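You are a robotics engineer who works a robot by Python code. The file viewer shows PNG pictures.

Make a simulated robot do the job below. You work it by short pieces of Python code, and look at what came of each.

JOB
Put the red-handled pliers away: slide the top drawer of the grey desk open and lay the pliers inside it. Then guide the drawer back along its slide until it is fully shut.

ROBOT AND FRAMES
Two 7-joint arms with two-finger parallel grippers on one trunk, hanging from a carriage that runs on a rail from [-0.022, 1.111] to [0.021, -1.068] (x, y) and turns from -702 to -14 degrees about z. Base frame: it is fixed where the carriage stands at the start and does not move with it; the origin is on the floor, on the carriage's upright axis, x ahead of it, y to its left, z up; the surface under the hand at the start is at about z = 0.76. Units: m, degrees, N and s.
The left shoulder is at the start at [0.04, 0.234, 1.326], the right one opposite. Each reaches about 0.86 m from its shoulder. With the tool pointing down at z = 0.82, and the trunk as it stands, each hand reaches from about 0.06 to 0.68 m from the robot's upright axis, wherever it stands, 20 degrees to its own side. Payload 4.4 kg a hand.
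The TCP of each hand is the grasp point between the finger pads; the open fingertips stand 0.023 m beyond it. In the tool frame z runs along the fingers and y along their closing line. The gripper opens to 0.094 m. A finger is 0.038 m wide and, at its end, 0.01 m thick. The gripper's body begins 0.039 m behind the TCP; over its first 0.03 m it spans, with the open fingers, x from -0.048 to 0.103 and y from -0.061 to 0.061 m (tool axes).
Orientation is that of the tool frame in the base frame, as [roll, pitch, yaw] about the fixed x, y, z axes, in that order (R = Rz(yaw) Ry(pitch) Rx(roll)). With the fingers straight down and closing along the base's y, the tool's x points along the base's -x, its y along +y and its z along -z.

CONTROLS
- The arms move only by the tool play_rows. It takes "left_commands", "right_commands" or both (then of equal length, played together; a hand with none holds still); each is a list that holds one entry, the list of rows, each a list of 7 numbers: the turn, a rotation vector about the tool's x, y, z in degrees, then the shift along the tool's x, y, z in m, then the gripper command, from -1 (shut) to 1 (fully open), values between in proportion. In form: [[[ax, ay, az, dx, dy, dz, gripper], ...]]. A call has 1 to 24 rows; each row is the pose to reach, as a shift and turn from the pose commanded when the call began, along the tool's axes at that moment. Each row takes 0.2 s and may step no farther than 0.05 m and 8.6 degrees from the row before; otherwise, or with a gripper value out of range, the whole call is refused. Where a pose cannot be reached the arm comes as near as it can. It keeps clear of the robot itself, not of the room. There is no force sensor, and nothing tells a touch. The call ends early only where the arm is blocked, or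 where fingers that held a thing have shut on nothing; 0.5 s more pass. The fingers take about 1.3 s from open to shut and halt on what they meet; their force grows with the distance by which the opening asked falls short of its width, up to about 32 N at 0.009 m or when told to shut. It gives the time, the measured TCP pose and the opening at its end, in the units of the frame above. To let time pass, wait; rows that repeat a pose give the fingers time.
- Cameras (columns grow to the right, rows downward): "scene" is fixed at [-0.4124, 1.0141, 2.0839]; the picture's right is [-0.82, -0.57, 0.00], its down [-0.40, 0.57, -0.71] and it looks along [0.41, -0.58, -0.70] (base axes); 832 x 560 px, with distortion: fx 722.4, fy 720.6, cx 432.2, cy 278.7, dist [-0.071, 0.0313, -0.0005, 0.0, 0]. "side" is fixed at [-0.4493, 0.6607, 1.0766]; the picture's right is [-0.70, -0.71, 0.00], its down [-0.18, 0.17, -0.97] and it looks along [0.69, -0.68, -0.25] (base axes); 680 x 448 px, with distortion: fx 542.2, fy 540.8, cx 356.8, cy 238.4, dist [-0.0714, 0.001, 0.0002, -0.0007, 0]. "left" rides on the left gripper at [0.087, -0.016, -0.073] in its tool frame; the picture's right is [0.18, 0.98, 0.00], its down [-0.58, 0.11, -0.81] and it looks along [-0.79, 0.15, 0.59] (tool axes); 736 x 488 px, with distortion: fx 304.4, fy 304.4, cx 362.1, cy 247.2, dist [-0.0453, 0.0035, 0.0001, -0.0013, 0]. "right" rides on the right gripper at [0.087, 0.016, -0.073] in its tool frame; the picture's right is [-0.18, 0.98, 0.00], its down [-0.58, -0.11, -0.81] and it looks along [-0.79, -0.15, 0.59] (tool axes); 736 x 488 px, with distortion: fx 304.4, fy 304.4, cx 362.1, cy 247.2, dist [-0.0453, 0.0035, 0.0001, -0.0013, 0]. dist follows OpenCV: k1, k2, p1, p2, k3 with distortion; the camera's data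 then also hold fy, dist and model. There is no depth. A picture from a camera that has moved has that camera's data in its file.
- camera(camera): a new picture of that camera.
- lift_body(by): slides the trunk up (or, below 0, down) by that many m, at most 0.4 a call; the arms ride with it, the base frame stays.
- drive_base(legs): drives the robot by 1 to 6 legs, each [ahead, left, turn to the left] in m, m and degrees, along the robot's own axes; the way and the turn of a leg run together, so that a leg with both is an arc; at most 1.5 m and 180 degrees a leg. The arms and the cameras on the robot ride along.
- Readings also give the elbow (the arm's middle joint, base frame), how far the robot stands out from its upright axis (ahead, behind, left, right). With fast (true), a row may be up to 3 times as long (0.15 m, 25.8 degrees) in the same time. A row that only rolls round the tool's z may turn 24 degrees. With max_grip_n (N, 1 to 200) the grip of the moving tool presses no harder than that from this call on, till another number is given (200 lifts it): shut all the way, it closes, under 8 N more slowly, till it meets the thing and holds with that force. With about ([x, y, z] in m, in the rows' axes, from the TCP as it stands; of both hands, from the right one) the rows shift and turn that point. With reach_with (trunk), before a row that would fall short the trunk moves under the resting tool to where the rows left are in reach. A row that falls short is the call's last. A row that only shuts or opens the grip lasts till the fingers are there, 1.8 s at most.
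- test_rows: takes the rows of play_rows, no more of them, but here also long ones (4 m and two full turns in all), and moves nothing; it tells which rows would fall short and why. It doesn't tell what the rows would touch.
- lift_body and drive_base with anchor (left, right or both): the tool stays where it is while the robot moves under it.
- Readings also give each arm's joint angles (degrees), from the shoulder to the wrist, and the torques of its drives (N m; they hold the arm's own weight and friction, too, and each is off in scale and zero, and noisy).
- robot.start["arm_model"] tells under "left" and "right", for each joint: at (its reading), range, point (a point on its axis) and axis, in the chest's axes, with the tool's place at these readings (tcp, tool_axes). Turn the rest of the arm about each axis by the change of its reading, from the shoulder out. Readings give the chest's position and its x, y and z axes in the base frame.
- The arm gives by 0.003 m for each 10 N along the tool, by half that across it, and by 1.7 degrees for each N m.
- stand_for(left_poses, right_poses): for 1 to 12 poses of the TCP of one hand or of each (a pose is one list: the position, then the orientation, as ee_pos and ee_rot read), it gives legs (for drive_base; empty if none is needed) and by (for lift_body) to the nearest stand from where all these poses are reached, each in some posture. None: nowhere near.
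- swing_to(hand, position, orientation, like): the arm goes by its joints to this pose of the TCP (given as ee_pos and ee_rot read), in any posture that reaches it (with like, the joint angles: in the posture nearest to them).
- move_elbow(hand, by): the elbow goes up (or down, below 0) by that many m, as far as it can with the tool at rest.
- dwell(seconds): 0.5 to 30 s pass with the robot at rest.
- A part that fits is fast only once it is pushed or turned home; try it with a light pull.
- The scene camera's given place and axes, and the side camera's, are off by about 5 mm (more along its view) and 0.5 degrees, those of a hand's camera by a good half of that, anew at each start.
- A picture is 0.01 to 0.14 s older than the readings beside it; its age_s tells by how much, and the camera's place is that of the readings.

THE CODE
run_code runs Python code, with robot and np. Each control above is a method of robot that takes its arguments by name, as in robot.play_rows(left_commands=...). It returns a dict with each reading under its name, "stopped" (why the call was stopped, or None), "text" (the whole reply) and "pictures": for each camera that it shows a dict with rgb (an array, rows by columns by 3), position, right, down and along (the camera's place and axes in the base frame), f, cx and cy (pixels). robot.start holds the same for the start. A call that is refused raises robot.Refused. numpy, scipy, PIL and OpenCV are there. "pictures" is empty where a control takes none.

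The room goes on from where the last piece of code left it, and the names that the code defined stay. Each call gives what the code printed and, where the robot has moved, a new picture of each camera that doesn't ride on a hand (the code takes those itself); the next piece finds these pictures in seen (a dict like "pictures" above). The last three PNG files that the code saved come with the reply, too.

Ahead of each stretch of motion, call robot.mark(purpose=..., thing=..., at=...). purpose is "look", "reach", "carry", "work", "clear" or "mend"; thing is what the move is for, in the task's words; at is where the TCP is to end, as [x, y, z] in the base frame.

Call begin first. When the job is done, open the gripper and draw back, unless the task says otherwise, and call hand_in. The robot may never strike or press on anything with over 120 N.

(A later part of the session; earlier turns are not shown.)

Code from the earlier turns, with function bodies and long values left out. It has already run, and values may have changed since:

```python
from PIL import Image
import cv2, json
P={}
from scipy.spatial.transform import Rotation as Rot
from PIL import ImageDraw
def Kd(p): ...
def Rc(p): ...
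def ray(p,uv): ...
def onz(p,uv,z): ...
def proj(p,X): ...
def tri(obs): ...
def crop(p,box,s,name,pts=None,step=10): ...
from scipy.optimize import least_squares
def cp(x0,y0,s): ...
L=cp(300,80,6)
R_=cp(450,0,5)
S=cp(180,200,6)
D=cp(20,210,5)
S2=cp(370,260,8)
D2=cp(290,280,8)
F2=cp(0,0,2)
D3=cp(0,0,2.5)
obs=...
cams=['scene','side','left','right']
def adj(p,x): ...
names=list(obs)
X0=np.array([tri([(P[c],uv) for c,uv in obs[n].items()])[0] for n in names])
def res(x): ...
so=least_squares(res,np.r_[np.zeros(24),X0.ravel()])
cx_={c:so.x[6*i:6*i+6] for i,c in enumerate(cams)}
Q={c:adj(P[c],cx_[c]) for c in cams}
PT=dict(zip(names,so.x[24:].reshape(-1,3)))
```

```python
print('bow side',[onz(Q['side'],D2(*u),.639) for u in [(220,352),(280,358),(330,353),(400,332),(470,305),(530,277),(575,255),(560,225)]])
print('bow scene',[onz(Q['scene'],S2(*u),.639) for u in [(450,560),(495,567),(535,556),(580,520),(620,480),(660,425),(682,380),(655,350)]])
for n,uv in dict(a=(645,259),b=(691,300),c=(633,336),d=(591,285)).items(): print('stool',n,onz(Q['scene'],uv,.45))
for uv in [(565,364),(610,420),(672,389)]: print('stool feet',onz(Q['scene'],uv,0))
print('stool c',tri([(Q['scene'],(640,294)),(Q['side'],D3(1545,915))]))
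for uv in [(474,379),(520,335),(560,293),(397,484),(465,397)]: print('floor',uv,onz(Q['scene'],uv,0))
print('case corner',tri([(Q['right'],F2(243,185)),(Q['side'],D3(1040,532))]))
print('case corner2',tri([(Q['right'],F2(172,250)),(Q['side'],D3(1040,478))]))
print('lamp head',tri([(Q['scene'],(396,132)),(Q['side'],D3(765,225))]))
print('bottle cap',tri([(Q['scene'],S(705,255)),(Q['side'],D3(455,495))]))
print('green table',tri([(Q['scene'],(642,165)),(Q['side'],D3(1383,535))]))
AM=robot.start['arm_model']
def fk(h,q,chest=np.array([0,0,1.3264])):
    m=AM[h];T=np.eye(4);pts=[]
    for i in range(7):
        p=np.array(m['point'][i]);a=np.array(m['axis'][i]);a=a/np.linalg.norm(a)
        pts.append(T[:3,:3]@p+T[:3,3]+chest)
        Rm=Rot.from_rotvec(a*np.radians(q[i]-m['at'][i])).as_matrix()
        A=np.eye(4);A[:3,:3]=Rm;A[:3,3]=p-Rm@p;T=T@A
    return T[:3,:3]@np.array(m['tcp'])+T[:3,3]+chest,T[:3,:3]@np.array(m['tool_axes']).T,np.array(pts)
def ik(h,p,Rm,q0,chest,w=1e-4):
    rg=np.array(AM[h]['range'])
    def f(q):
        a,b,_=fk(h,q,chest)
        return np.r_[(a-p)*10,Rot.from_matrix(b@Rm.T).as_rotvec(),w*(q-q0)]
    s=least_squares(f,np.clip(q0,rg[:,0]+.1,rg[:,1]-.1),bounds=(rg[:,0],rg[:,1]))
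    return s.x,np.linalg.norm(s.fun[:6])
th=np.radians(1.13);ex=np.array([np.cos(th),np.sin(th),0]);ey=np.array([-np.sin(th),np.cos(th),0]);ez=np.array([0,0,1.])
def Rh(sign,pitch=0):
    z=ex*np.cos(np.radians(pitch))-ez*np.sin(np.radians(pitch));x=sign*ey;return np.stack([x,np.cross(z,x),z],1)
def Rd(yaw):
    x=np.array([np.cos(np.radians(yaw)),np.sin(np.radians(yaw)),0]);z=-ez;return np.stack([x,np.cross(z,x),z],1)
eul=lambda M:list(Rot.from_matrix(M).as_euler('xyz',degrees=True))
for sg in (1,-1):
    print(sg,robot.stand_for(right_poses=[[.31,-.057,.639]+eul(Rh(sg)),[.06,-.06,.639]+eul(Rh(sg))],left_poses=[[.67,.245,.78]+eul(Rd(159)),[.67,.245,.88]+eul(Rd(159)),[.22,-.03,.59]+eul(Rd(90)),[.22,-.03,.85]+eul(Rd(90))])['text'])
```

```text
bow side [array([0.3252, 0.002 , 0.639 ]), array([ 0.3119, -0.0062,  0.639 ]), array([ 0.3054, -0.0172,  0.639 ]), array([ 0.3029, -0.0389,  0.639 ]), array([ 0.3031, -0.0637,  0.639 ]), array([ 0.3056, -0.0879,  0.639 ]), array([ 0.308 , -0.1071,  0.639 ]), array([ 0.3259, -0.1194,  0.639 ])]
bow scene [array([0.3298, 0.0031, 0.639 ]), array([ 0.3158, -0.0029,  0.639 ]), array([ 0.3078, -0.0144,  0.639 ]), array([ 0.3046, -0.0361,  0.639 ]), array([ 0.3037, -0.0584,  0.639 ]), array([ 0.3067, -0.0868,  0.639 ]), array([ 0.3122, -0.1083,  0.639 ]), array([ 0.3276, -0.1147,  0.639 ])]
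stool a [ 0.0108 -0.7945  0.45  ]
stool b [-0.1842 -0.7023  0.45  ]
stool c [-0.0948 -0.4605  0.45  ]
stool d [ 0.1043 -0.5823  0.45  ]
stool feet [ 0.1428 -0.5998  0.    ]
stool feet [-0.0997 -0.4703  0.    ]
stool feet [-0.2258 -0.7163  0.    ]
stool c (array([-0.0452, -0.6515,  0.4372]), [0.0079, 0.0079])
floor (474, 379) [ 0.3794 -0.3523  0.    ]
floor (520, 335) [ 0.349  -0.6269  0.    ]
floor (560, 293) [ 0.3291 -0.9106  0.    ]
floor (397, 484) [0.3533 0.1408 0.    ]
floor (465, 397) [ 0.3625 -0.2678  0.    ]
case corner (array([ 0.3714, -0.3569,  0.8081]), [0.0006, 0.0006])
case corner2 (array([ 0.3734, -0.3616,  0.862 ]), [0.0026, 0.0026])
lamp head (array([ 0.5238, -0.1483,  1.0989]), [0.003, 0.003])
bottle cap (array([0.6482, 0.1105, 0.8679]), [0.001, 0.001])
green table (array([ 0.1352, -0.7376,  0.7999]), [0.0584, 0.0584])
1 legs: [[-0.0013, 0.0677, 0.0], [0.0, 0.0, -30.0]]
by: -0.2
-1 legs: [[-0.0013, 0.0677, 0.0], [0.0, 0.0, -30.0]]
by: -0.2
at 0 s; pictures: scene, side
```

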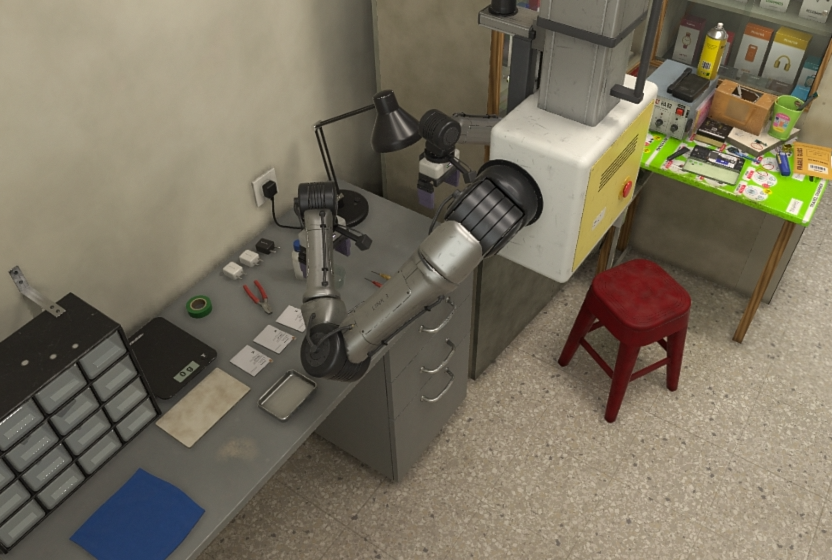

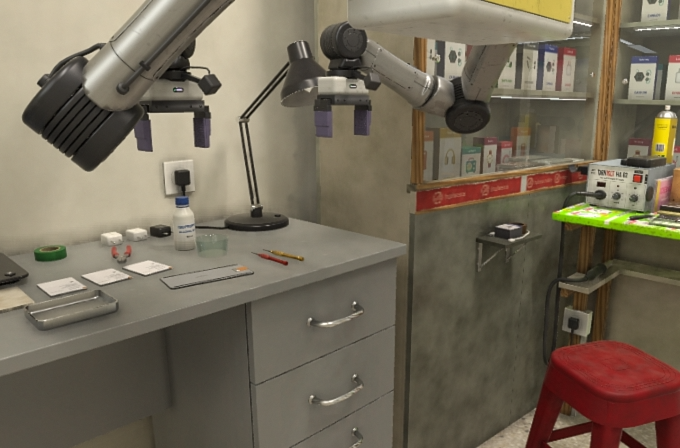

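```python
rng=np.random.default_rng(0)
def sols(h,p,Rm,chest,n=14):
    rg=np.array(AM[h]['range']);out=[]
    for i in range(n):
        q0=np.array(AM[h]['at']) if i==0 else rng.uniform(rg[:,0],rg[:,1])
        q,e=ik(h,np.array(p),Rm,q0,chest,1e-5)
        out.append((e,q))
    return out
for dz in (-.15,-.2,-.25):
    ch=np.array([0,0,1.3264+dz])
    print('dz',dz)
    for h,p,Rm,nm in [('left',[.665,.247,.78],Rd(159),'pl'),('left',[.64,.245,.86],Rd(159),'plup'),('left',[.22,-.03,.59],Rd(90),'dr'),('left',[.22,.0,.59],Rd(90),'dr2'),
                   ('right',[.304,-.058,.639],Rh(1),'h+'),('right',[.05,-.062,.639],Rh(1),'o+'),('right',[.304,-.058,.639],Rh(-1),'h-'),('right',[.05,-.062,.639],Rh(-1),'o-')]:
        s=sols(h,p,Rm,ch,5)
        print(nm,[ (round(e,3),q.round().astype(int).tolist()) for e,q in s if e<.005][:3] or min(e for e,q in s))
```

```text
dz -0.15
pl [(np.float64(0.0), [54, 17, -46, 47, 45, -87, -4]), (np.float64(0.0), [88, -11, 147, 47, -135, -50, -41]), (np.float64(0.0), [76, -20, 108, 47, -96, -65, -49])]
plup [(np.float64(0.0), [54, 23, -44, 67, 48, -100, 5]), (np.float64(0.0), [46, 9, -13, 67, -164, 110, 168]), (np.float64(0.0), [58, 27, -54, 67, -124, 96, -172])]
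dr [(np.float64(0.0), [22, 12, -89, 92, 23, -81, -5]), (np.float64(0.0), [-7, 1, -50, 92, -4, -87, -40]), (np.float64(0.0), [27, 12, -95, 92, 26, -79, 0])]
dr2 [(np.float64(0.0), [22, 17, -88, 96, 22, -80, -6])]
h+ [(np.float64(0.0), [-29, -23, 1, 81, 159, -37, -93]), (np.float64(0.0), [-2, 18, -69, 81, -96, -70, -152]), (np.float64(0.0), [16, 19, -99, 81, 105, 90, 30])]
o+ [(np.float64(0.0), [-54, -23, 3, 78, 157, -66, -92]), (np.float64(0.0), [-54, -23, 3, 78, 157, -66, -92])]
h- [(np.float64(0.0), [40, 6, -140, 81, -39, -115, 46]), (np.float64(0.0), [27, 16, -117, 81, -61, -102, 34]), (np.float64(0.0), [-20, 4, -36, 81, -129, -46, 39])]
o- [(np.float64(0.0), [0, 16, -117, 78, -84, -115, 29]), (np.float64(0.0), [-47, 2, -33, 78, -155, -66, 55]), (np.float64(0.0), [-49, -2, -27, 78, -164, -64, 61])]
dz -0.2
pl [(np.float64(0.0), [56, 19, -45, 54, 46, -94, -1]), (np.float64(0.0), [79, 26, -103, 54, 92, -70, 8])]
plup [(np.float64(0.0), [57, 24, -43, 70, 50, -106, 6]), (np.float64(0.0), [88, 33, -106, 70, -86, 74, -164]), (np.float64(0.0), [107, -18, 147, 70, 49, 52, 130])]
dr [(np.float64(0.0), [25, 14, -89, 102, 25, -88, -2]), (np.float64(0.0), [32, 13, -98, 102, 30, -84, 5]), (np.float64(0.0), [-17, -8, -38, 102, 164, 93, 125])]
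dr2 [(np.float64(0.0), [24, 18, -88, 105, 25, -88, -3]), (np.float64(0.0), [70, -6, -145, 105, 47, -51, 47]), (np.float64(0.0), [28, 18, -93, 105, 27, -86, 1])]
h+ [(np.float64(0.0), [-32, -11, -17, 93, -164, -29, -122]), (np.float64(0.0), [5, 23, -80, 93, 95, 77, 19]), (np.float64(0.0), [41, 13, -132, 93, -48, -115, -145])]
o+ [(np.float64(0.0), [-62, -23, -2, 91, 157, -60, -91]), (np.float64(0.0), [-62, -23, -2, 91, 157, -60, -91]), (np.float64(0.0), [-18, 23, -90, 91, 73, 95, 22])]
h- [(np.float64(0.0), [41, 13, -132, 93, -48, -115, 35])]
o- [(np.float64(0.0), [1, 19, -116, 91, -90, -115, 19]), (np.float64(0.0), [-62, -23, -2, 91, -23, 60, -91])]
dz -0.25
pl [(np.float64(0.0), [58, 21, -44, 59, 47, -100, 1]), (np.float64(0.0), [51, 8, -13, 59, 16, -109, -14]), (np.float64(0.0), [93, 24, -125, 59, -68, 63, -172])]
plup [(np.float64(0.0), [60, 25, -41, 72, 51, -111, 8]), (np.float64(0.0), [57, 21, -33, 72, 43, -115, 3])]
dr [(np.float64(0.0), [27, 14, -88, 110, 28, -96, 1]), (np.float64(0.0), [-24, -19, -31, 110, 152, 96, 111]), (np.float64(0.0), [-12, -3, -45, 110, -11, -103, -48])]
dr2 [(np.float64(0.0), [26, 19, -87, 113, 27, -95, -1]), (np.float64(0.0), [45, 17, -107, 113, 38, -84, 16]), (np.float64(0.0), [62, 8, -126, 113, -134, 70, -147])]
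h+ [(np.float64(0.0), [35, 21, -118, 104, -61, -108, -160]), (np.float64(0.0), [33, 22, -116, 104, -63, -106, -161]), (np.float64(0.0), [-38, -23, -8, 104, -23, 22, 88])]
o+ [(np.float64(0.0), [-50, 15, -48, 101, -139, -64, -146])]
h- [(np.float64(0.0), [42, 17, -127, 104, -53, -115, 25]), (np.float64(0.0), [32, 23, -114, 104, -64, -105, 18]), (np.float64(0.0), [-1, 24, -72, 104, -87, -72, 10])]
o- [(np.float64(0.0), [1, 22, -117, 101, -95, -115, 9]), (np.float64(0.0), [-29, 25, -77, 101, 64, 84, -162]), (np.float64(0.0), [-61, 2, -30, 101, 18, 54, -127])]
at 0 s; pictures: none, as the robot has not moved
```

```python
for nm,kw in dict(pl=dict(left_poses=[[.665,.247,.78]+eul(Rd(159))]),plup=dict(left_poses=[[.65,.247,.85]+eul(Rd(159))]),dr=dict(left_poses=[[.22,-.03,.59]+eul(Rd(90))]),drup=dict(left_poses=[[.22,-.03,.82]+eul(Rd(90))]),
   h=dict(right_poses=[[.304,-.058,.639]+eul(Rh(1)),[.05,-.062,.639]+eul(Rh(1))]),
   all=dict(right_poses=[[.304,-.058,.639]+eul(Rh(1)),[.05,-.062,.639]+eul(Rh(1))],left_poses=[[.665,.247,.78]+eul(Rd(159)),[.22,-.03,.59]+eul(Rd(90)),[.22,-.03,.80]+eul(Rd(90))])).items():
    print(nm,robot.stand_for(**kw)['text'].replace('\n',' '))
ch0=np.array([0,0,1.3264]);ch=ch0-[0,0,.15]
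q0=np.array(AM['right']['at'])
qg,e=ik('right',np.array([.225,-.0595,.789]),Rh(1),np.array([-15,20,-60,85,65,65,30.]),ch0);print(qg,e)
for t in np.linspace(0,1,11):
    p,M,pts=fk('right',q0+(qg-q0)*t);print(round(t,1),p,M[:,2],pts[3],pts[5])
q=qg
for x in (.304,.2,.1,.04):
    q,e=ik('right',np.array([x,-.06,.639]),Rh(1),q,ch);print(x,q.round(),round(e,4),fk('right',q,ch)[2][3])
q=np.array(AM['left']['at'])
for p,y in [([.55,.24,.86],170),([.65,.247,.84],159),([.665,.247,.78],159),([.64,.247,.85],159),([.45,.2,.85],135),([.3,.1,.84],110),([.22,-.02,.80],90),([.22,-.02,.7],90),([.22,-.02,.59],90)]:
    q,e=ik('left',np.array(p),Rd(y),q,ch);print(p,q.round(),round(e,4),fk('left',q,ch)[2][3])
```

```text
pl legs: [[0.0, 0.0, -30.0]] by: -0.2
plup legs: [[0.0, 0.0, -15.0]] by: -0.2
dr legs: [] by: -0.2
drup legs: [] by: 0.0
h legs: [] by: -0.2
all legs: [[0.0, 0.0, -15.0]] by: -0.3
[-17.0951  15.5792 -59.165   83.5549  68.4729  66.218   31.0661] 2.5880472736859746e-06
0.0 [ 0.3634 -0.1104  1.0325] [ 0.0006 -0.0004 -1.    ] [ 0.2644 -0.3972  1.0728] [ 0.3633 -0.1103  1.1945]
0.1 [ 0.3544 -0.057   0.9942] [-0.0659  0.2866 -0.9558] [ 0.2408 -0.3887  1.0489] [ 0.3651 -0.1034  1.1491]
0.2 [ 0.3461 -0.0089  0.9666] [-0.0865  0.5445 -0.8343] [ 0.2145 -0.3802  1.0273] [ 0.3601 -0.097   1.1017]
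0.3 [0.341  0.0301 0.9463] [-0.0419  0.7487 -0.6616] [ 0.1859 -0.3716  1.0085] [ 0.3478 -0.0911  1.0535]
0.4 [0.3399 0.0568 0.9294] [ 0.0725  0.8795 -0.4703] [ 0.1552 -0.3628  0.9926] [ 0.3281 -0.0857  1.0056]
0.5 [0.3407 0.069  0.9118] [ 0.2454  0.9243 -0.2923] [ 0.1227 -0.3541  0.98  ] [ 0.3009 -0.0807  0.9592]
0.6 [0.3395 0.0662 0.8908] [ 0.4522  0.8789 -0.1517] [ 0.0888 -0.3452  0.9707] [ 0.2663 -0.0762  0.9154]
0.7 [0.3316 0.0491 0.8656] [ 0.6605  0.7484 -0.0603] [ 0.0539 -0.3362  0.965 ] [ 0.2246 -0.0721  0.8754]
0.8 [0.312  0.02   0.8377] [ 0.8373  0.5465 -0.0158] [ 0.0184 -0.3272  0.963 ] [ 0.1763 -0.0685  0.8403]
0.9 [ 0.277  -0.0176  0.8107] [ 0.9556  0.2948 -0.0033] [-0.0173 -0.3182  0.9646] [ 0.1222 -0.0654  0.8112]
1.0 [ 0.225  -0.0595  0.789 ] [0.9998 0.0197 0.    ] [-0.0528 -0.3091  0.9701] [ 0.063  -0.0627  0.789 ]
0.304 [-10.  14. -56.  81.  73.  60.  30.] 0.0 [-0.0076 -0.2988  0.8093]
0.2 [-19.  16. -60.  84.  67.  68.  32.] 0.0 [-0.0655 -0.3119  0.8242]
0.1 [-27.  17. -65.  81.  61.  78.  34.] 0.0 [-0.1119 -0.3144  0.8422]
0.04 [-30.  16. -67.  77.  58.  84.  36.] 0.0 [-0.1361 -0.3098  0.8532]
[0.55, 0.24, 0.86] [  42.   31.  -40.   92.   49. -107.   26.] 0.0 [0.2804 0.4087 0.9461]
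[0.65, 0.247, 0.84] [ 54.  22. -45.  61.  47. -96.   2.] 0.0 [0.3415 0.3544 0.9869]
[0.665, 0.247, 0.78] [ 55.  17. -46.  47.  45. -87.  -3.] 0.0 [0.3497 0.3233 0.983 ]
[0.64, 0.247, 0.85] [ 53.  24. -44.  66.  48. -99.   4.] 0.0 [0.3359 0.364  0.9845]
[0.45, 0.2, 0.85] [  37.   37.  -48.  112.   53. -106.    9.] 0.0 [0.2436 0.4428 0.9391]
[0.3, 0.1, 0.84] [  31.   31.  -63.  133.   46. -113.   11.] 0.0 [0.2277 0.401  0.8967]
[0.22, -0.02, 0.8] [  31.   13.  -82.  126.   35. -113.    6.] 0.0 [0.2336 0.2901 0.8592]
[0.22, -0.02, 0.7] [ 27.  16. -87. 113.  28. -97.   1.] 0.0 [0.2092 0.3065 0.8487]
[0.22, -0.02, 0.59] [ 23.  14. -90.  93.  24. -80.  -4.] 0.0 [0.1865 0.2943 0.8355]
at 0 s; pictures: scene, side
```

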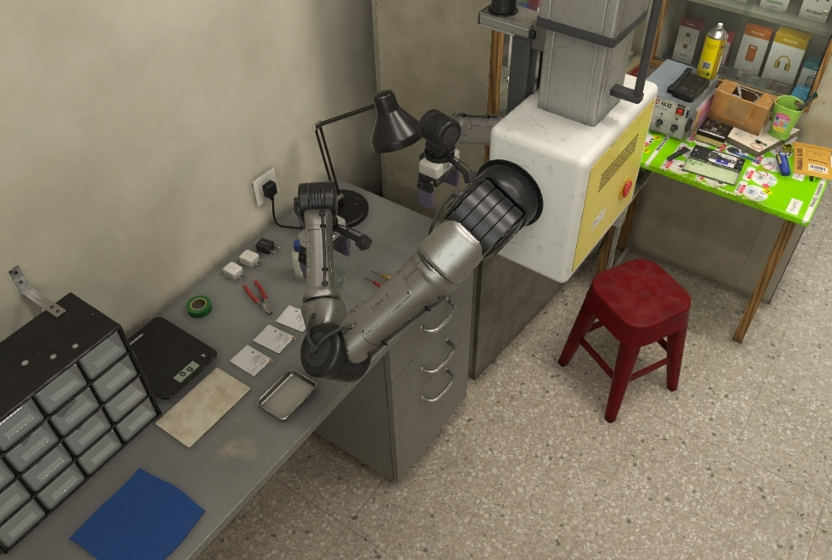

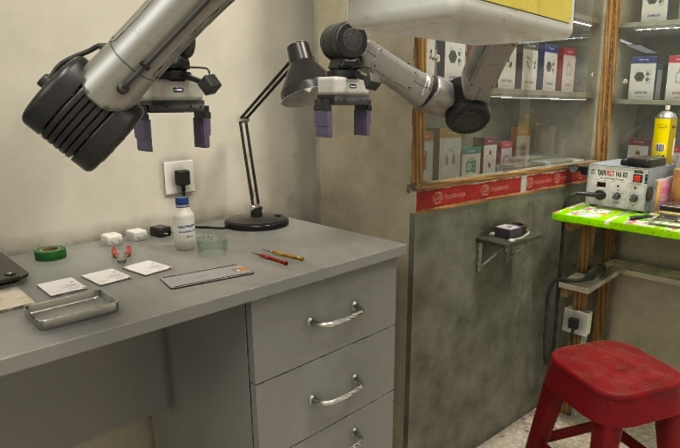

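```python
from scipy.spatial.transform import Slerp
from scipy.interpolate import BSpline
last=dict(robot.start)
def meas(h,r=None):
    r=r or last
    return np.array(r[h+'_ee_pos']),Rot.from_euler('xyz',r[h+'_ee_rot'],degrees=True).as_matrix()
CMD={h:meas(h) for h in ('left','right')}
def g_of(w): return float(np.clip(w/.094*2-1,-1,1))
def torows(h,poses):
    p0,R0=CMD[h]
    return [[float(v) for v in list(Rot.from_matrix(R0.T@M).as_rotvec(degrees=True))+list(R0.T@(np.array(p)-p0))+[g]] for p,M,g in poses]
def ease(t,k=.25):
    v=1/(1-k)
    return np.where(t<k,v*t*t/(2*k),np.where(t>1-k,1-v*(1-t)**2/(2*k),v*(t-k/2)))
def path(h,pts,M1,g0,g1,n,rot=(0,1),gr=(0,1),k=.25):
    p0,M0=CMD[h];C=np.array([p0]+[np.array(p,float) for p in pts]);d=min(2,len(C)-1)
    kn=np.r_[[0]*d,np.linspace(0,1,len(C)-d+1),[1]*d];B=BSpline(kn,C,d)(np.linspace(0,1,400))
    s=np.r_[0,np.cumsum(np.linalg.norm(np.diff(B,axis=0),axis=1))];s=s/s[-1]
    sl=Slerp([0,1],Rot.from_matrix([M0,M0 if M1 is None else M1]));out=[]
    for t in ease(np.arange(1,n+1)/n,k):
        out.append((np.array([np.interp(t,s,B[:,i]) for i in range(3)]),sl(np.clip((t-rot[0])/(rot[1]-rot[0]),0,1)).as_matrix(),g0+(g1-g0)*float(np.clip((t-gr[0])/(gr[1]-gr[0]),0,1))))
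    return out
def steps(h,poses):
    a=[CMD[h]]+[(p,M) for p,M,g in poses]
    return round(max(np.linalg.norm(b[0]-c[0]) for b,c in zip(a,a[1:])),4),round(max(np.degrees(Rot.from_matrix(b[1].T@c[1]).magnitude()) for b,c in zip(a,a[1:])),2)
def test(h,poses):
    print(steps(h,poses));r=robot.test_rows(**{h+'_commands':[torows(h,poses)]});print(r['text']);return r
def play(h,poses,**kw):
    global last
    r=robot.play_rows(**{h+'_commands':[torows(h,poses)]},**kw);last=r
    CMD[h]=(np.array(poses[-1][0]),poses[-1][1]) if not r['stopped'] else meas(h,r)
    print(r['text']);return r
ps=path('right',[[.25,-.08,.97],[.235,-.0595,.819]],Rh(1),1,1,19)
test('right',ps)
for w in (1e-4,):
    q=q0
    for p,M,g in ps:
        q,e=ik('right',p,M,q,ch0,w);print(p,q.round(),round(e,4),fk('right',q)[2][3])
```

```text
(np.float64(0.0186), np.float64(8.38))
right hand would fall short: row 15, 16, 17, 18, 19 (row 15: joint 7 at its end (1 is at the shoulder); short by 0.014 m and 6.0 degrees; another posture of the arm reaches the last pose; with reach_with the robot looks for a place from which the rows are in reach)
[ 0.3611 -0.11    1.0316] [  38.   30.  -57.  128.   54. -115.   76.] 0.0 [ 0.2618 -0.3984  1.0713]
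[ 0.3562 -0.1086  1.0287] [  37.   30.  -56.  129.   52. -113.   78.] 0.0 [ 0.2547 -0.4017  1.0674]
[ 0.3481 -0.1064  1.0237] [  34.   31.  -56.  132.   48. -110.   80.] 0.0 [ 0.2422 -0.4071  1.061 ]
[ 0.3371 -0.1032  1.0162] [  31.   33.  -57.  135.   42. -106.   83.] 0.0 [ 0.2234 -0.4143  1.0522]
[ 0.3237 -0.0993  1.0057] [  26.   34.  -57.  138.   34. -101.   87.] 0.0 [ 0.197  -0.4227  1.0417]
[ 0.3103 -0.0951  0.9936] [ 20.  36. -58. 140.  24. -94.  91.] 0.0 [ 0.1659 -0.4305  1.0316]
[ 0.2979 -0.091   0.9803] [ 14.  37. -60. 141.  13. -87.  95.] 0.0 [ 0.1321 -0.4364  1.0232]
[ 0.2866 -0.0871  0.9661] [  8.  37. -61. 141.   1. -79. 100.] 0.0 [ 0.0966 -0.4396  1.0168]
[ 0.2764 -0.0832  0.9511] [  1.  37. -61. 139. -11. -71. 106.] 0.0 [ 0.0608 -0.4393  1.0121]
[ 0.2674 -0.0796  0.9353] [ -5.  36. -60. 135. -24. -63. 113.] 0.0 [ 0.0255 -0.4343  1.0086]
[ 0.2596 -0.0761  0.9188] [-11.  34. -59. 131. -37. -55. 123.] 0.0 [-0.0083 -0.4239  1.0056]
[ 0.2529 -0.0727  0.9018] [-17.  32. -57. 125. -52. -49. 136.] 0.0 [-0.0382 -0.4085  1.0027]
[ 0.2472 -0.0696  0.8844] [-19.  29. -56. 119. -68. -46. 152.] 0.0 [-0.0564 -0.3922  0.9993]
[ 0.2427 -0.0666  0.8666] [-19.  27. -58. 112. -83. -48. 170.] 0.0 [-0.0581 -0.3788  0.9937]
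[ 0.2392 -0.0639  0.8497] [-26.  19. -48. 109. -90. -43. 172.] 0.1175 [-0.101 -0.335  0.993]
[ 0.2371 -0.0619  0.8363] [-26.  17. -48. 106. -90. -45. 172.] 0.2313 [-0.1039 -0.3203  0.9901]
[ 0.2358 -0.0606  0.8267] [-27.  15. -47. 105. -90. -46. 172.] 0.3131 [-0.1066 -0.3092  0.9886]
[ 0.2352 -0.0598  0.8209] [-27.  14. -47. 104. -90. -47. 172.] 0.3625 [-0.1087 -0.302   0.988 ]
[ 0.235  -0.0595  0.819 ] [-27.  13. -46. 103. -90. -47. 172.] 0.3789 [-0.1095 -0.2995  0.9879]
at 0 s; pictures: scene, side
```

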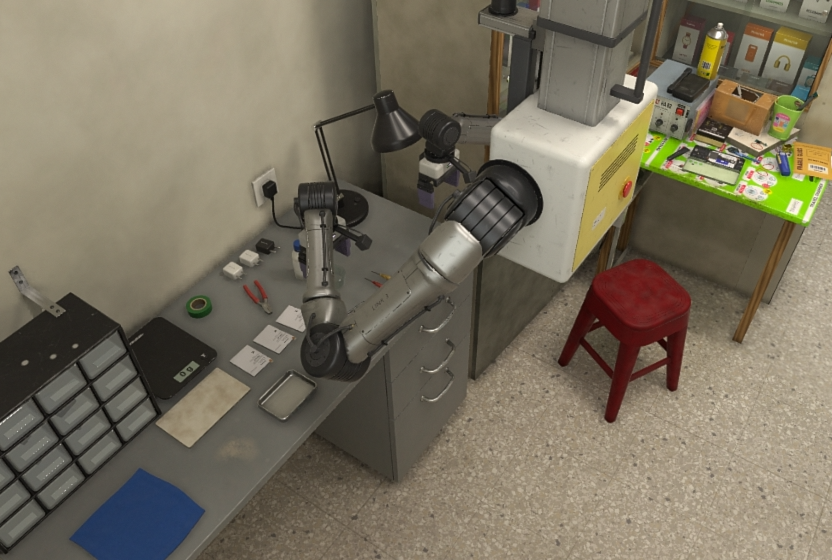

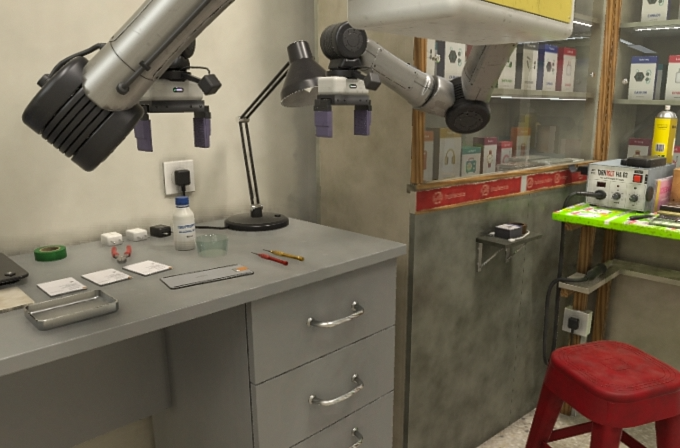

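```python
ps=path('right',[[.25,-.08,.97],[.235,-.0595,.819]],Rh(-1),1,g_of(.06),19)
ext=ps+[(np.array([x,-.058-(.304-x)*.0197,.819]),Rh(-1),0) for x in (.304,.2,.1,.04,.31)]
test('right',ext)
q=q0
for p,M,g in ext:
    q,e=ik('right',p,M,q,ch0);print(p,q.round(),round(e,4),fk('right',q)[2][3],p+M@[.087,.016,-.073])
```

```text
(np.float64(0.2701), np.float64(8.47))
right hand would fall short: row 11, 12, 13, 14, 15, 16, 17, 18, 19, 20, 21, 22, 23, 24 (row 11: joint 3, 6 at its end (1 is at the shoulder); short by 0.01 m and 5.0 degrees; another posture of the arm reaches the last pose; with reach_with the robot looks for a place from which the rows are in reach)
[ 0.3611 -0.11    1.0316] [  39.   30.  -58.  128.   54. -115.   76.] 0.0 [ 0.2657 -0.3982  1.0746] [ 0.2733 -0.0941  1.1036]
[ 0.3562 -0.1086  1.0287] [  40.   30.  -61.  128.   52. -115.   76.] 0.0 [ 0.2686 -0.3988  1.0776] [ 0.2661 -0.0933  1.098 ]
[ 0.3481 -0.1064  1.0237] [  42.   30.  -65.  130.   49. -115.   77.] 0.0 [ 0.2745 -0.399   1.0833] [ 0.2543 -0.0922  1.0881]
[ 0.3371 -0.1032  1.0162] [  45.   30.  -73.  132.   45. -115.   78.] 0.0 [ 0.2848 -0.3974  1.0925] [ 0.2386 -0.0914  1.0737]
[ 0.3237 -0.0993  1.0057] [  49.   29.  -84.  133.   40. -115.   80.] 0.0 [ 0.3021 -0.3906  1.1071] [ 0.2201 -0.0914  1.0543]
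[ 0.3103 -0.0951  0.9936] [  56.   27.  -96.  134.   36. -115.   84.] 0.0 [ 0.3257 -0.3745  1.1266] [ 0.2025 -0.0927  1.0326]
[ 0.2979 -0.091   0.9803] [  62.   22. -110.  133.   34. -115.   90.] 0.0 [ 0.3527 -0.3449  1.1499] [ 0.1872 -0.0951  1.01  ]
[ 0.2866 -0.0871  0.9661] [  68.   14. -122.  132.   34. -115.   98.] 0.0 [ 0.3771 -0.2992  1.1735] [ 0.1744 -0.0986  0.9869]
[ 0.2764 -0.0832  0.9511] [  72.    4. -133.  130.   36. -115.  105.] 0.0 [ 0.3909 -0.2408  1.1922] [ 0.1641 -0.103   0.9635]
[ 0.2674 -0.0796  0.9353] [  74.   -6. -143.  126.   39. -115.  112.] 0.0 [ 0.3899 -0.1781  1.2017] [ 0.1564 -0.1082  0.9401]
[ 0.2596 -0.0761  0.9188] [  73.  -10. -147.  123.   39. -115.  110.] 0.0742 [ 0.3816 -0.1525  1.1932] [ 0.1513 -0.114   0.917 ]
[ 0.2529 -0.0727  0.9018] [  70.   -9. -147.  121.   35. -115.  103.] 0.2023 [ 0.3753 -0.1604  1.1738] [ 0.1487 -0.1202  0.8945]
[ 0.2472 -0.0696  0.8844] [  66.   -5. -147.  119.   25. -115.   92.] 0.3161 [ 0.3669 -0.1818  1.1488] [ 0.1484 -0.1265  0.8728]
[ 0.2427 -0.0666  0.8666] [  25.   21. -112.  107.  -53. -115.   30.] 0.0001 [ 0.1811 -0.3387  0.9941] [ 0.1502 -0.1329  0.852 ]
[ 0.2392 -0.0639  0.8497] [  25.   19. -116.  102.  -57. -114.   30.] 0.0 [ 0.1831 -0.3322  0.993 ] [ 0.1537 -0.1386  0.8334]
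[ 0.2371 -0.0619  0.8363] [  26.   18. -119.   97.  -60. -113.   29.] 0.0 [ 0.1843 -0.3263  0.9919] [ 0.1576 -0.1429  0.8197]
[ 0.2358 -0.0606  0.8267] [  26.   18. -121.   94.  -62. -112.   29.] 0.0 [ 0.1849 -0.3217  0.9909] [ 0.1608 -0.1458  0.8103]
[ 0.2352 -0.0598  0.8209] [  26.   17. -122.   92.  -64. -112.   28.] 0.0 [ 0.1851 -0.3188  0.9903] [ 0.163  -0.1474  0.8048]
[ 0.235  -0.0595  0.819 ] [  26.   17. -123.   91.  -64. -112.   28.] 0.0 [ 0.1852 -0.3178  0.99  ] [ 0.1637 -0.1479  0.803 ]
[ 0.304 -0.058  0.819] [  31.   17. -119.   89.  -59. -105.   31.] 0.0 [ 0.2154 -0.3197  1.0053] [ 0.2327 -0.1464  0.803 ]
[ 0.2   -0.06   0.819] [  23.   16. -124.   91.  -67. -115.   27.] 0.0 [ 0.1674 -0.3153  0.9823] [ 0.1287 -0.1485  0.803 ]
[ 0.1   -0.062  0.819] [   8.   18. -119.   89.  -81. -115.   23.] 0.0 [ 0.0763 -0.324   0.9633] [ 0.0287 -0.1504  0.803 ]
[ 0.04   -0.0632  0.819 ] [  -1.   18. -116.   85.  -89. -115.   23.] 0.0 [ 0.0202 -0.3238  0.962 ] [-0.0313 -0.1516  0.803 ]
[ 0.31   -0.0579  0.819 ] [  21.   21. -103.   88.  -71.  -93.   26.] 0.0 [ 0.1622 -0.341   0.9875] [ 0.2387 -0.1463  0.803 ]
at 0 s; pictures: scene, side
```

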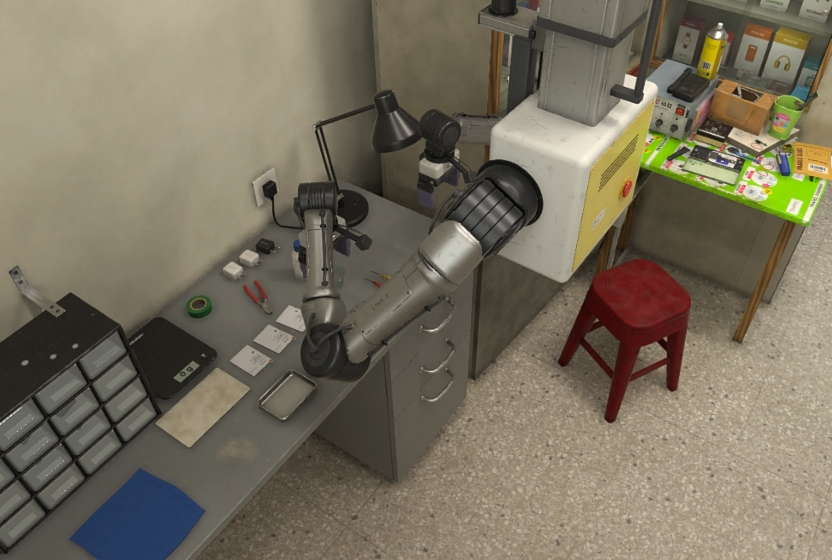

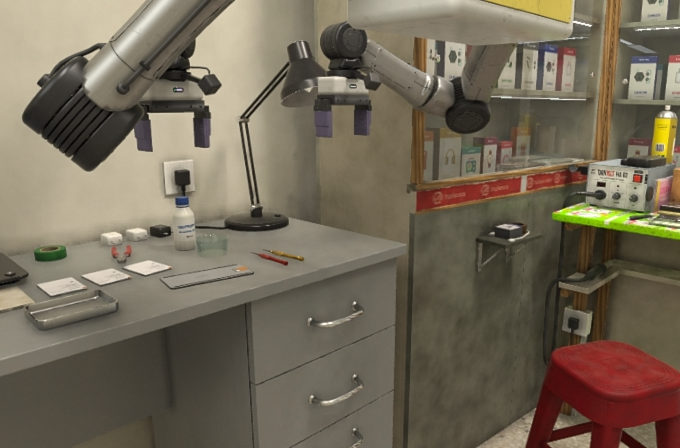

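```python
qg,e=ik('right',np.array([.235,-.0595,.819]),Rh(-1),np.array([-18,20,-60,90,-105,-62,30.]),ch0);print(qg,e)
ps=[]
for t in ease(np.arange(1,20)/19,.2):
    p,M,pts=fk('right',q0+(qg-q0)*t);print(round(t,2),p,M[:,2],pts[3],p+M@[.087,.016,-.073]);ps.append((p,M,1+(g_of(.06)-1)*t))
print(steps('right',ps))
ext=ps+[(np.array([x,-.058-(.304-x)*.0197,.819]),Rh(-1),0) for x in (.304,.2,.1,.04,.31)]
r=test('right',ext)
```

```text
[ -17.1788   17.6638  -59.4883   90.917  -108.0915  -64.6365   25.2365] 3.5199782813979052e-06
0.01 [ 0.3655 -0.1098  1.0288] [ 0.0128 -0.0001 -0.9999] [ 0.2624 -0.3966  1.0707] [ 0.2777 -0.0933  1.1007]
0.03 [ 0.3716 -0.1084  1.0179] [ 0.0498 -0.0014 -0.9988] [ 0.2564 -0.3947  1.0644] [ 0.2814 -0.0906  1.0865]
0.08 [ 0.3812 -0.1073  1.    ] [ 0.1129 -0.0109 -0.9935] [ 0.246  -0.3916  1.0543] [ 0.2872 -0.0871  1.0626]
0.14 [ 0.3928 -0.1081  0.9759] [ 0.2017 -0.0378 -0.9787] [ 0.2306 -0.3872  1.0409] [ 0.294  -0.0847  1.0292]
0.2 [ 0.4027 -0.1115  0.9511] [ 0.2976 -0.0822 -0.9512] [ 0.2128 -0.3824  1.0274] [ 0.2993 -0.0852  0.9932]
0.27 [ 0.4093 -0.1168  0.9282] [ 0.3902 -0.1376 -0.9104] [ 0.1941 -0.3776  1.0151] [ 0.3022 -0.0889  0.9583]
0.34 [ 0.4123 -0.1231  0.9078] [ 0.4781 -0.1981 -0.8557] [ 0.1744 -0.3727  1.004 ] [ 0.3024 -0.0955  0.9253]
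0.4 [ 0.4116 -0.1294  0.89  ] [ 0.5606 -0.2576 -0.787 ] [ 0.154  -0.3678  0.9942] [ 0.2998 -0.1044  0.8949]
0.47 [ 0.4072 -0.1346  0.875 ] [ 0.6374 -0.3098 -0.7055] [ 0.1328 -0.3629  0.9857] [ 0.2944 -0.1149  0.8679]
0.53 [ 0.3991 -0.1377  0.8627] [ 0.7087 -0.3488 -0.6133] [ 0.111  -0.358   0.9788] [ 0.2863 -0.1263  0.8449]
0.6 [ 0.3873 -0.1381  0.8528] [ 0.7745 -0.3694 -0.5136] [ 0.0887 -0.353   0.9732] [ 0.2757 -0.1375  0.8262]
0.66 [ 0.372  -0.1349  0.8449] [ 0.8344 -0.3676 -0.4106] [ 0.0659 -0.348   0.9692] [ 0.2628 -0.1475  0.8121]
0.73 [ 0.3531 -0.1279  0.8387] [ 0.8879 -0.3411 -0.3088] [ 0.0429 -0.343   0.9667] [ 0.2477 -0.1554  0.8026]
0.8 [ 0.3305 -0.1168  0.8334] [ 0.9334 -0.2887 -0.2131] [ 0.0196 -0.338   0.9658] [ 0.2306 -0.1601  0.7973]
0.86 [ 0.304  -0.1017  0.8287] [ 0.969  -0.2114 -0.1281] [-0.0038 -0.333   0.9665] [ 0.2114 -0.161   0.7959]
0.92 [ 0.2763 -0.0849  0.8246] [ 0.9907 -0.1207 -0.0628] [-0.0251 -0.3283  0.9685] [ 0.192  -0.1578  0.7976]
0.97 [ 0.2541 -0.0712  0.8215] [ 0.9987 -0.0455 -0.0247] [-0.0404 -0.325   0.9707] [ 0.1767 -0.1532  0.8002]
0.99 [ 0.2399 -0.0625  0.8196] [ 1.      0.0031 -0.0057] [-0.0496 -0.323   0.9724] [ 0.1671 -0.1494  0.8022]
1.0 [ 0.235  -0.0595  0.819 ] [ 0.9998  0.0197 -0.    ] [-0.0526 -0.3223  0.973 ] [ 0.1637 -0.1479  0.803 ]
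(np.float64(0.0327), np.float64(11.21))
(np.float64(0.2701), np.float64(11.21))
every row is in reach
at 0 s; pictures: scene, side
```

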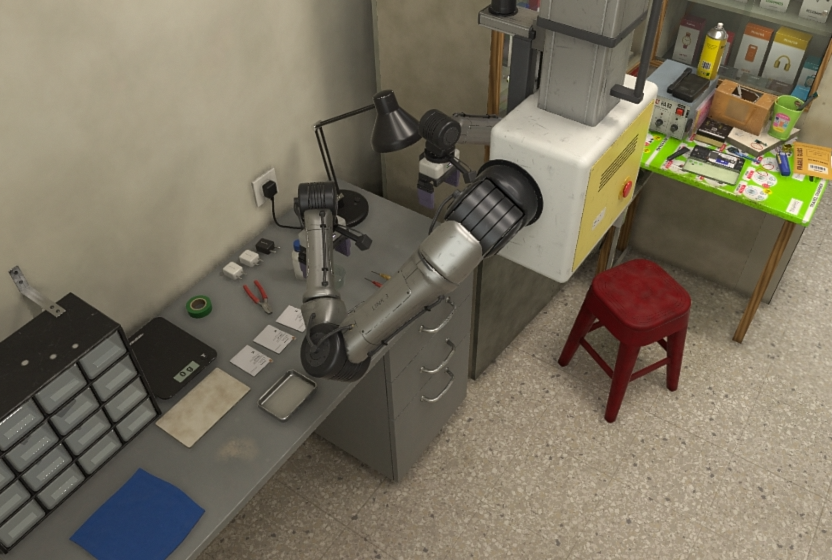

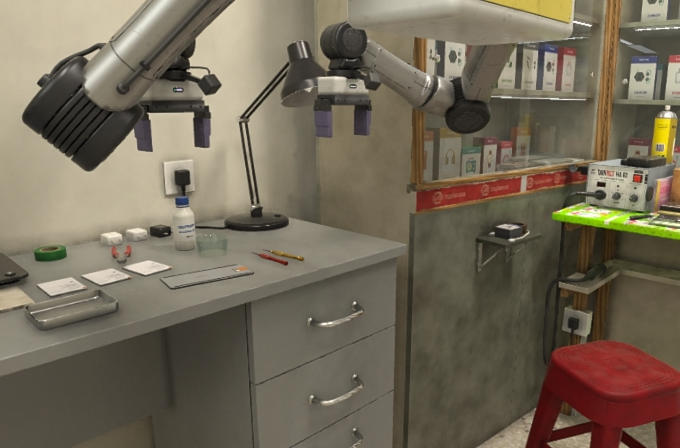

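```python
robot.mark(purpose='reach',thing='handle of the top drawer of the grey desk',at=[0.304,-0.058,0.639])
r=robot.swing_to(hand='right',position=[.23,-.0595,.819],orientation=[float(v) for v in eul(Rh(-1))],like=[float(v) for v in qg]);print(r['text'])
if not r['stopped'] and np.linalg.norm(np.array(r['right_ee_pos'])-[.23,-.0595,.819])<.01:
    r=robot.lift_body(by=-0.18);print(r['text'])
last=r
def cam(c):
    p=robot.camera(camera=c)['pictures'][c]
    if c in('scene','side'): return adj(p,cx_[c])
    return p
R1=cam('right');L1=cam('left')
Image.fromarray(R1['rgb']).resize((1472,976),Image.LANCZOS).save('a.png')
Image.fromarray(L1['rgb']).resize((1472,976),Image.LANCZOS).save('b.png')
```

```text
time_s: 4.3
left_ee_pos: [0.4289, 0.2251, 1.0208]
left_ee_rot: [180.0, 0.1, -180.0]
left_opening: 0.0943
left_joint angles: [28.8, 36.0, -35.0, 118.4, 50.4, -115.0, 49.4]
left_joint torques: [14.32, 5.53, 5.97, 5.46, 0.13, -0.18, 0.06]
left_elbow: [0.2102, 0.4396, 1.0619]
right_ee_pos: [0.2305, -0.0595, 0.8202]
right_ee_rot: [-89.9, 0.0, -89.2]
right_opening: 0.0939
right_joint angles: [-17.6, 17.6, -59.7, 90.9, -108.4, -65.2, 25.3]
right_joint torques: [-1.53, -2.11, -1.36, 5.74, -0.72, -0.27, -0.19]
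right_elbow: [-0.0563, -0.3222, 0.9722]
trunk travel left (down, up): [-0.463, 0.307]
robot x, y, heading: [0.0004, -0.0, -0.1]
stands out: [0.484, 0.13, 0.521, 0.401]
chest position: [-0.0007, 0.0001, 1.3265]
chest axes: [[1.0, 0.0, 0.0001], [0.0, 1.0, 0.0], [-0.0001, 0.0, 1.0]]
time_s: 7.1
left_ee_pos: [0.4287, 0.2246, 0.8428]
left_ee_rot: [180.0, 0.1, -180.0]
left_opening: 0.0943
left_joint angles: [28.8, 36.0, -34.9, 118.5, 50.5, -115.2, 49.4]
left_joint torques: [13.72, 5.59, 5.66, 5.2, -0.01, 0.02, 0.02]
left_elbow: [0.2119, 0.4413, 0.8875]
right_ee_pos: [0.2305, -0.0581, 0.6403]
right_ee_rot: [-90.0, 0.1, -89.2]
right_opening: 0.0939
right_joint angles: [-17.6, 17.7, -59.7, 91.1, -108.3, -65.3, 25.2]
right_joint torques: [0.14, -2.01, -1.67, 5.69, -0.82, -0.28, -0.05]
right_elbow: [-0.0564, -0.3227, 0.7911]
trunk travel left (down, up): [-0.283, 0.487]
robot x, y, heading: [0.0004, -0.0, -0.1]
stands out: [0.484, 0.131, 0.521, 0.401]
chest position: [-0.0012, 0.0013, 1.1474]
chest axes: [[1.0, 0.0, 0.0001], [0.0, 1.0, 0.0001], [-0.0001, -0.0001, 1.0]]
at 7 s; pictures: scene, side, a.png, b.png
```

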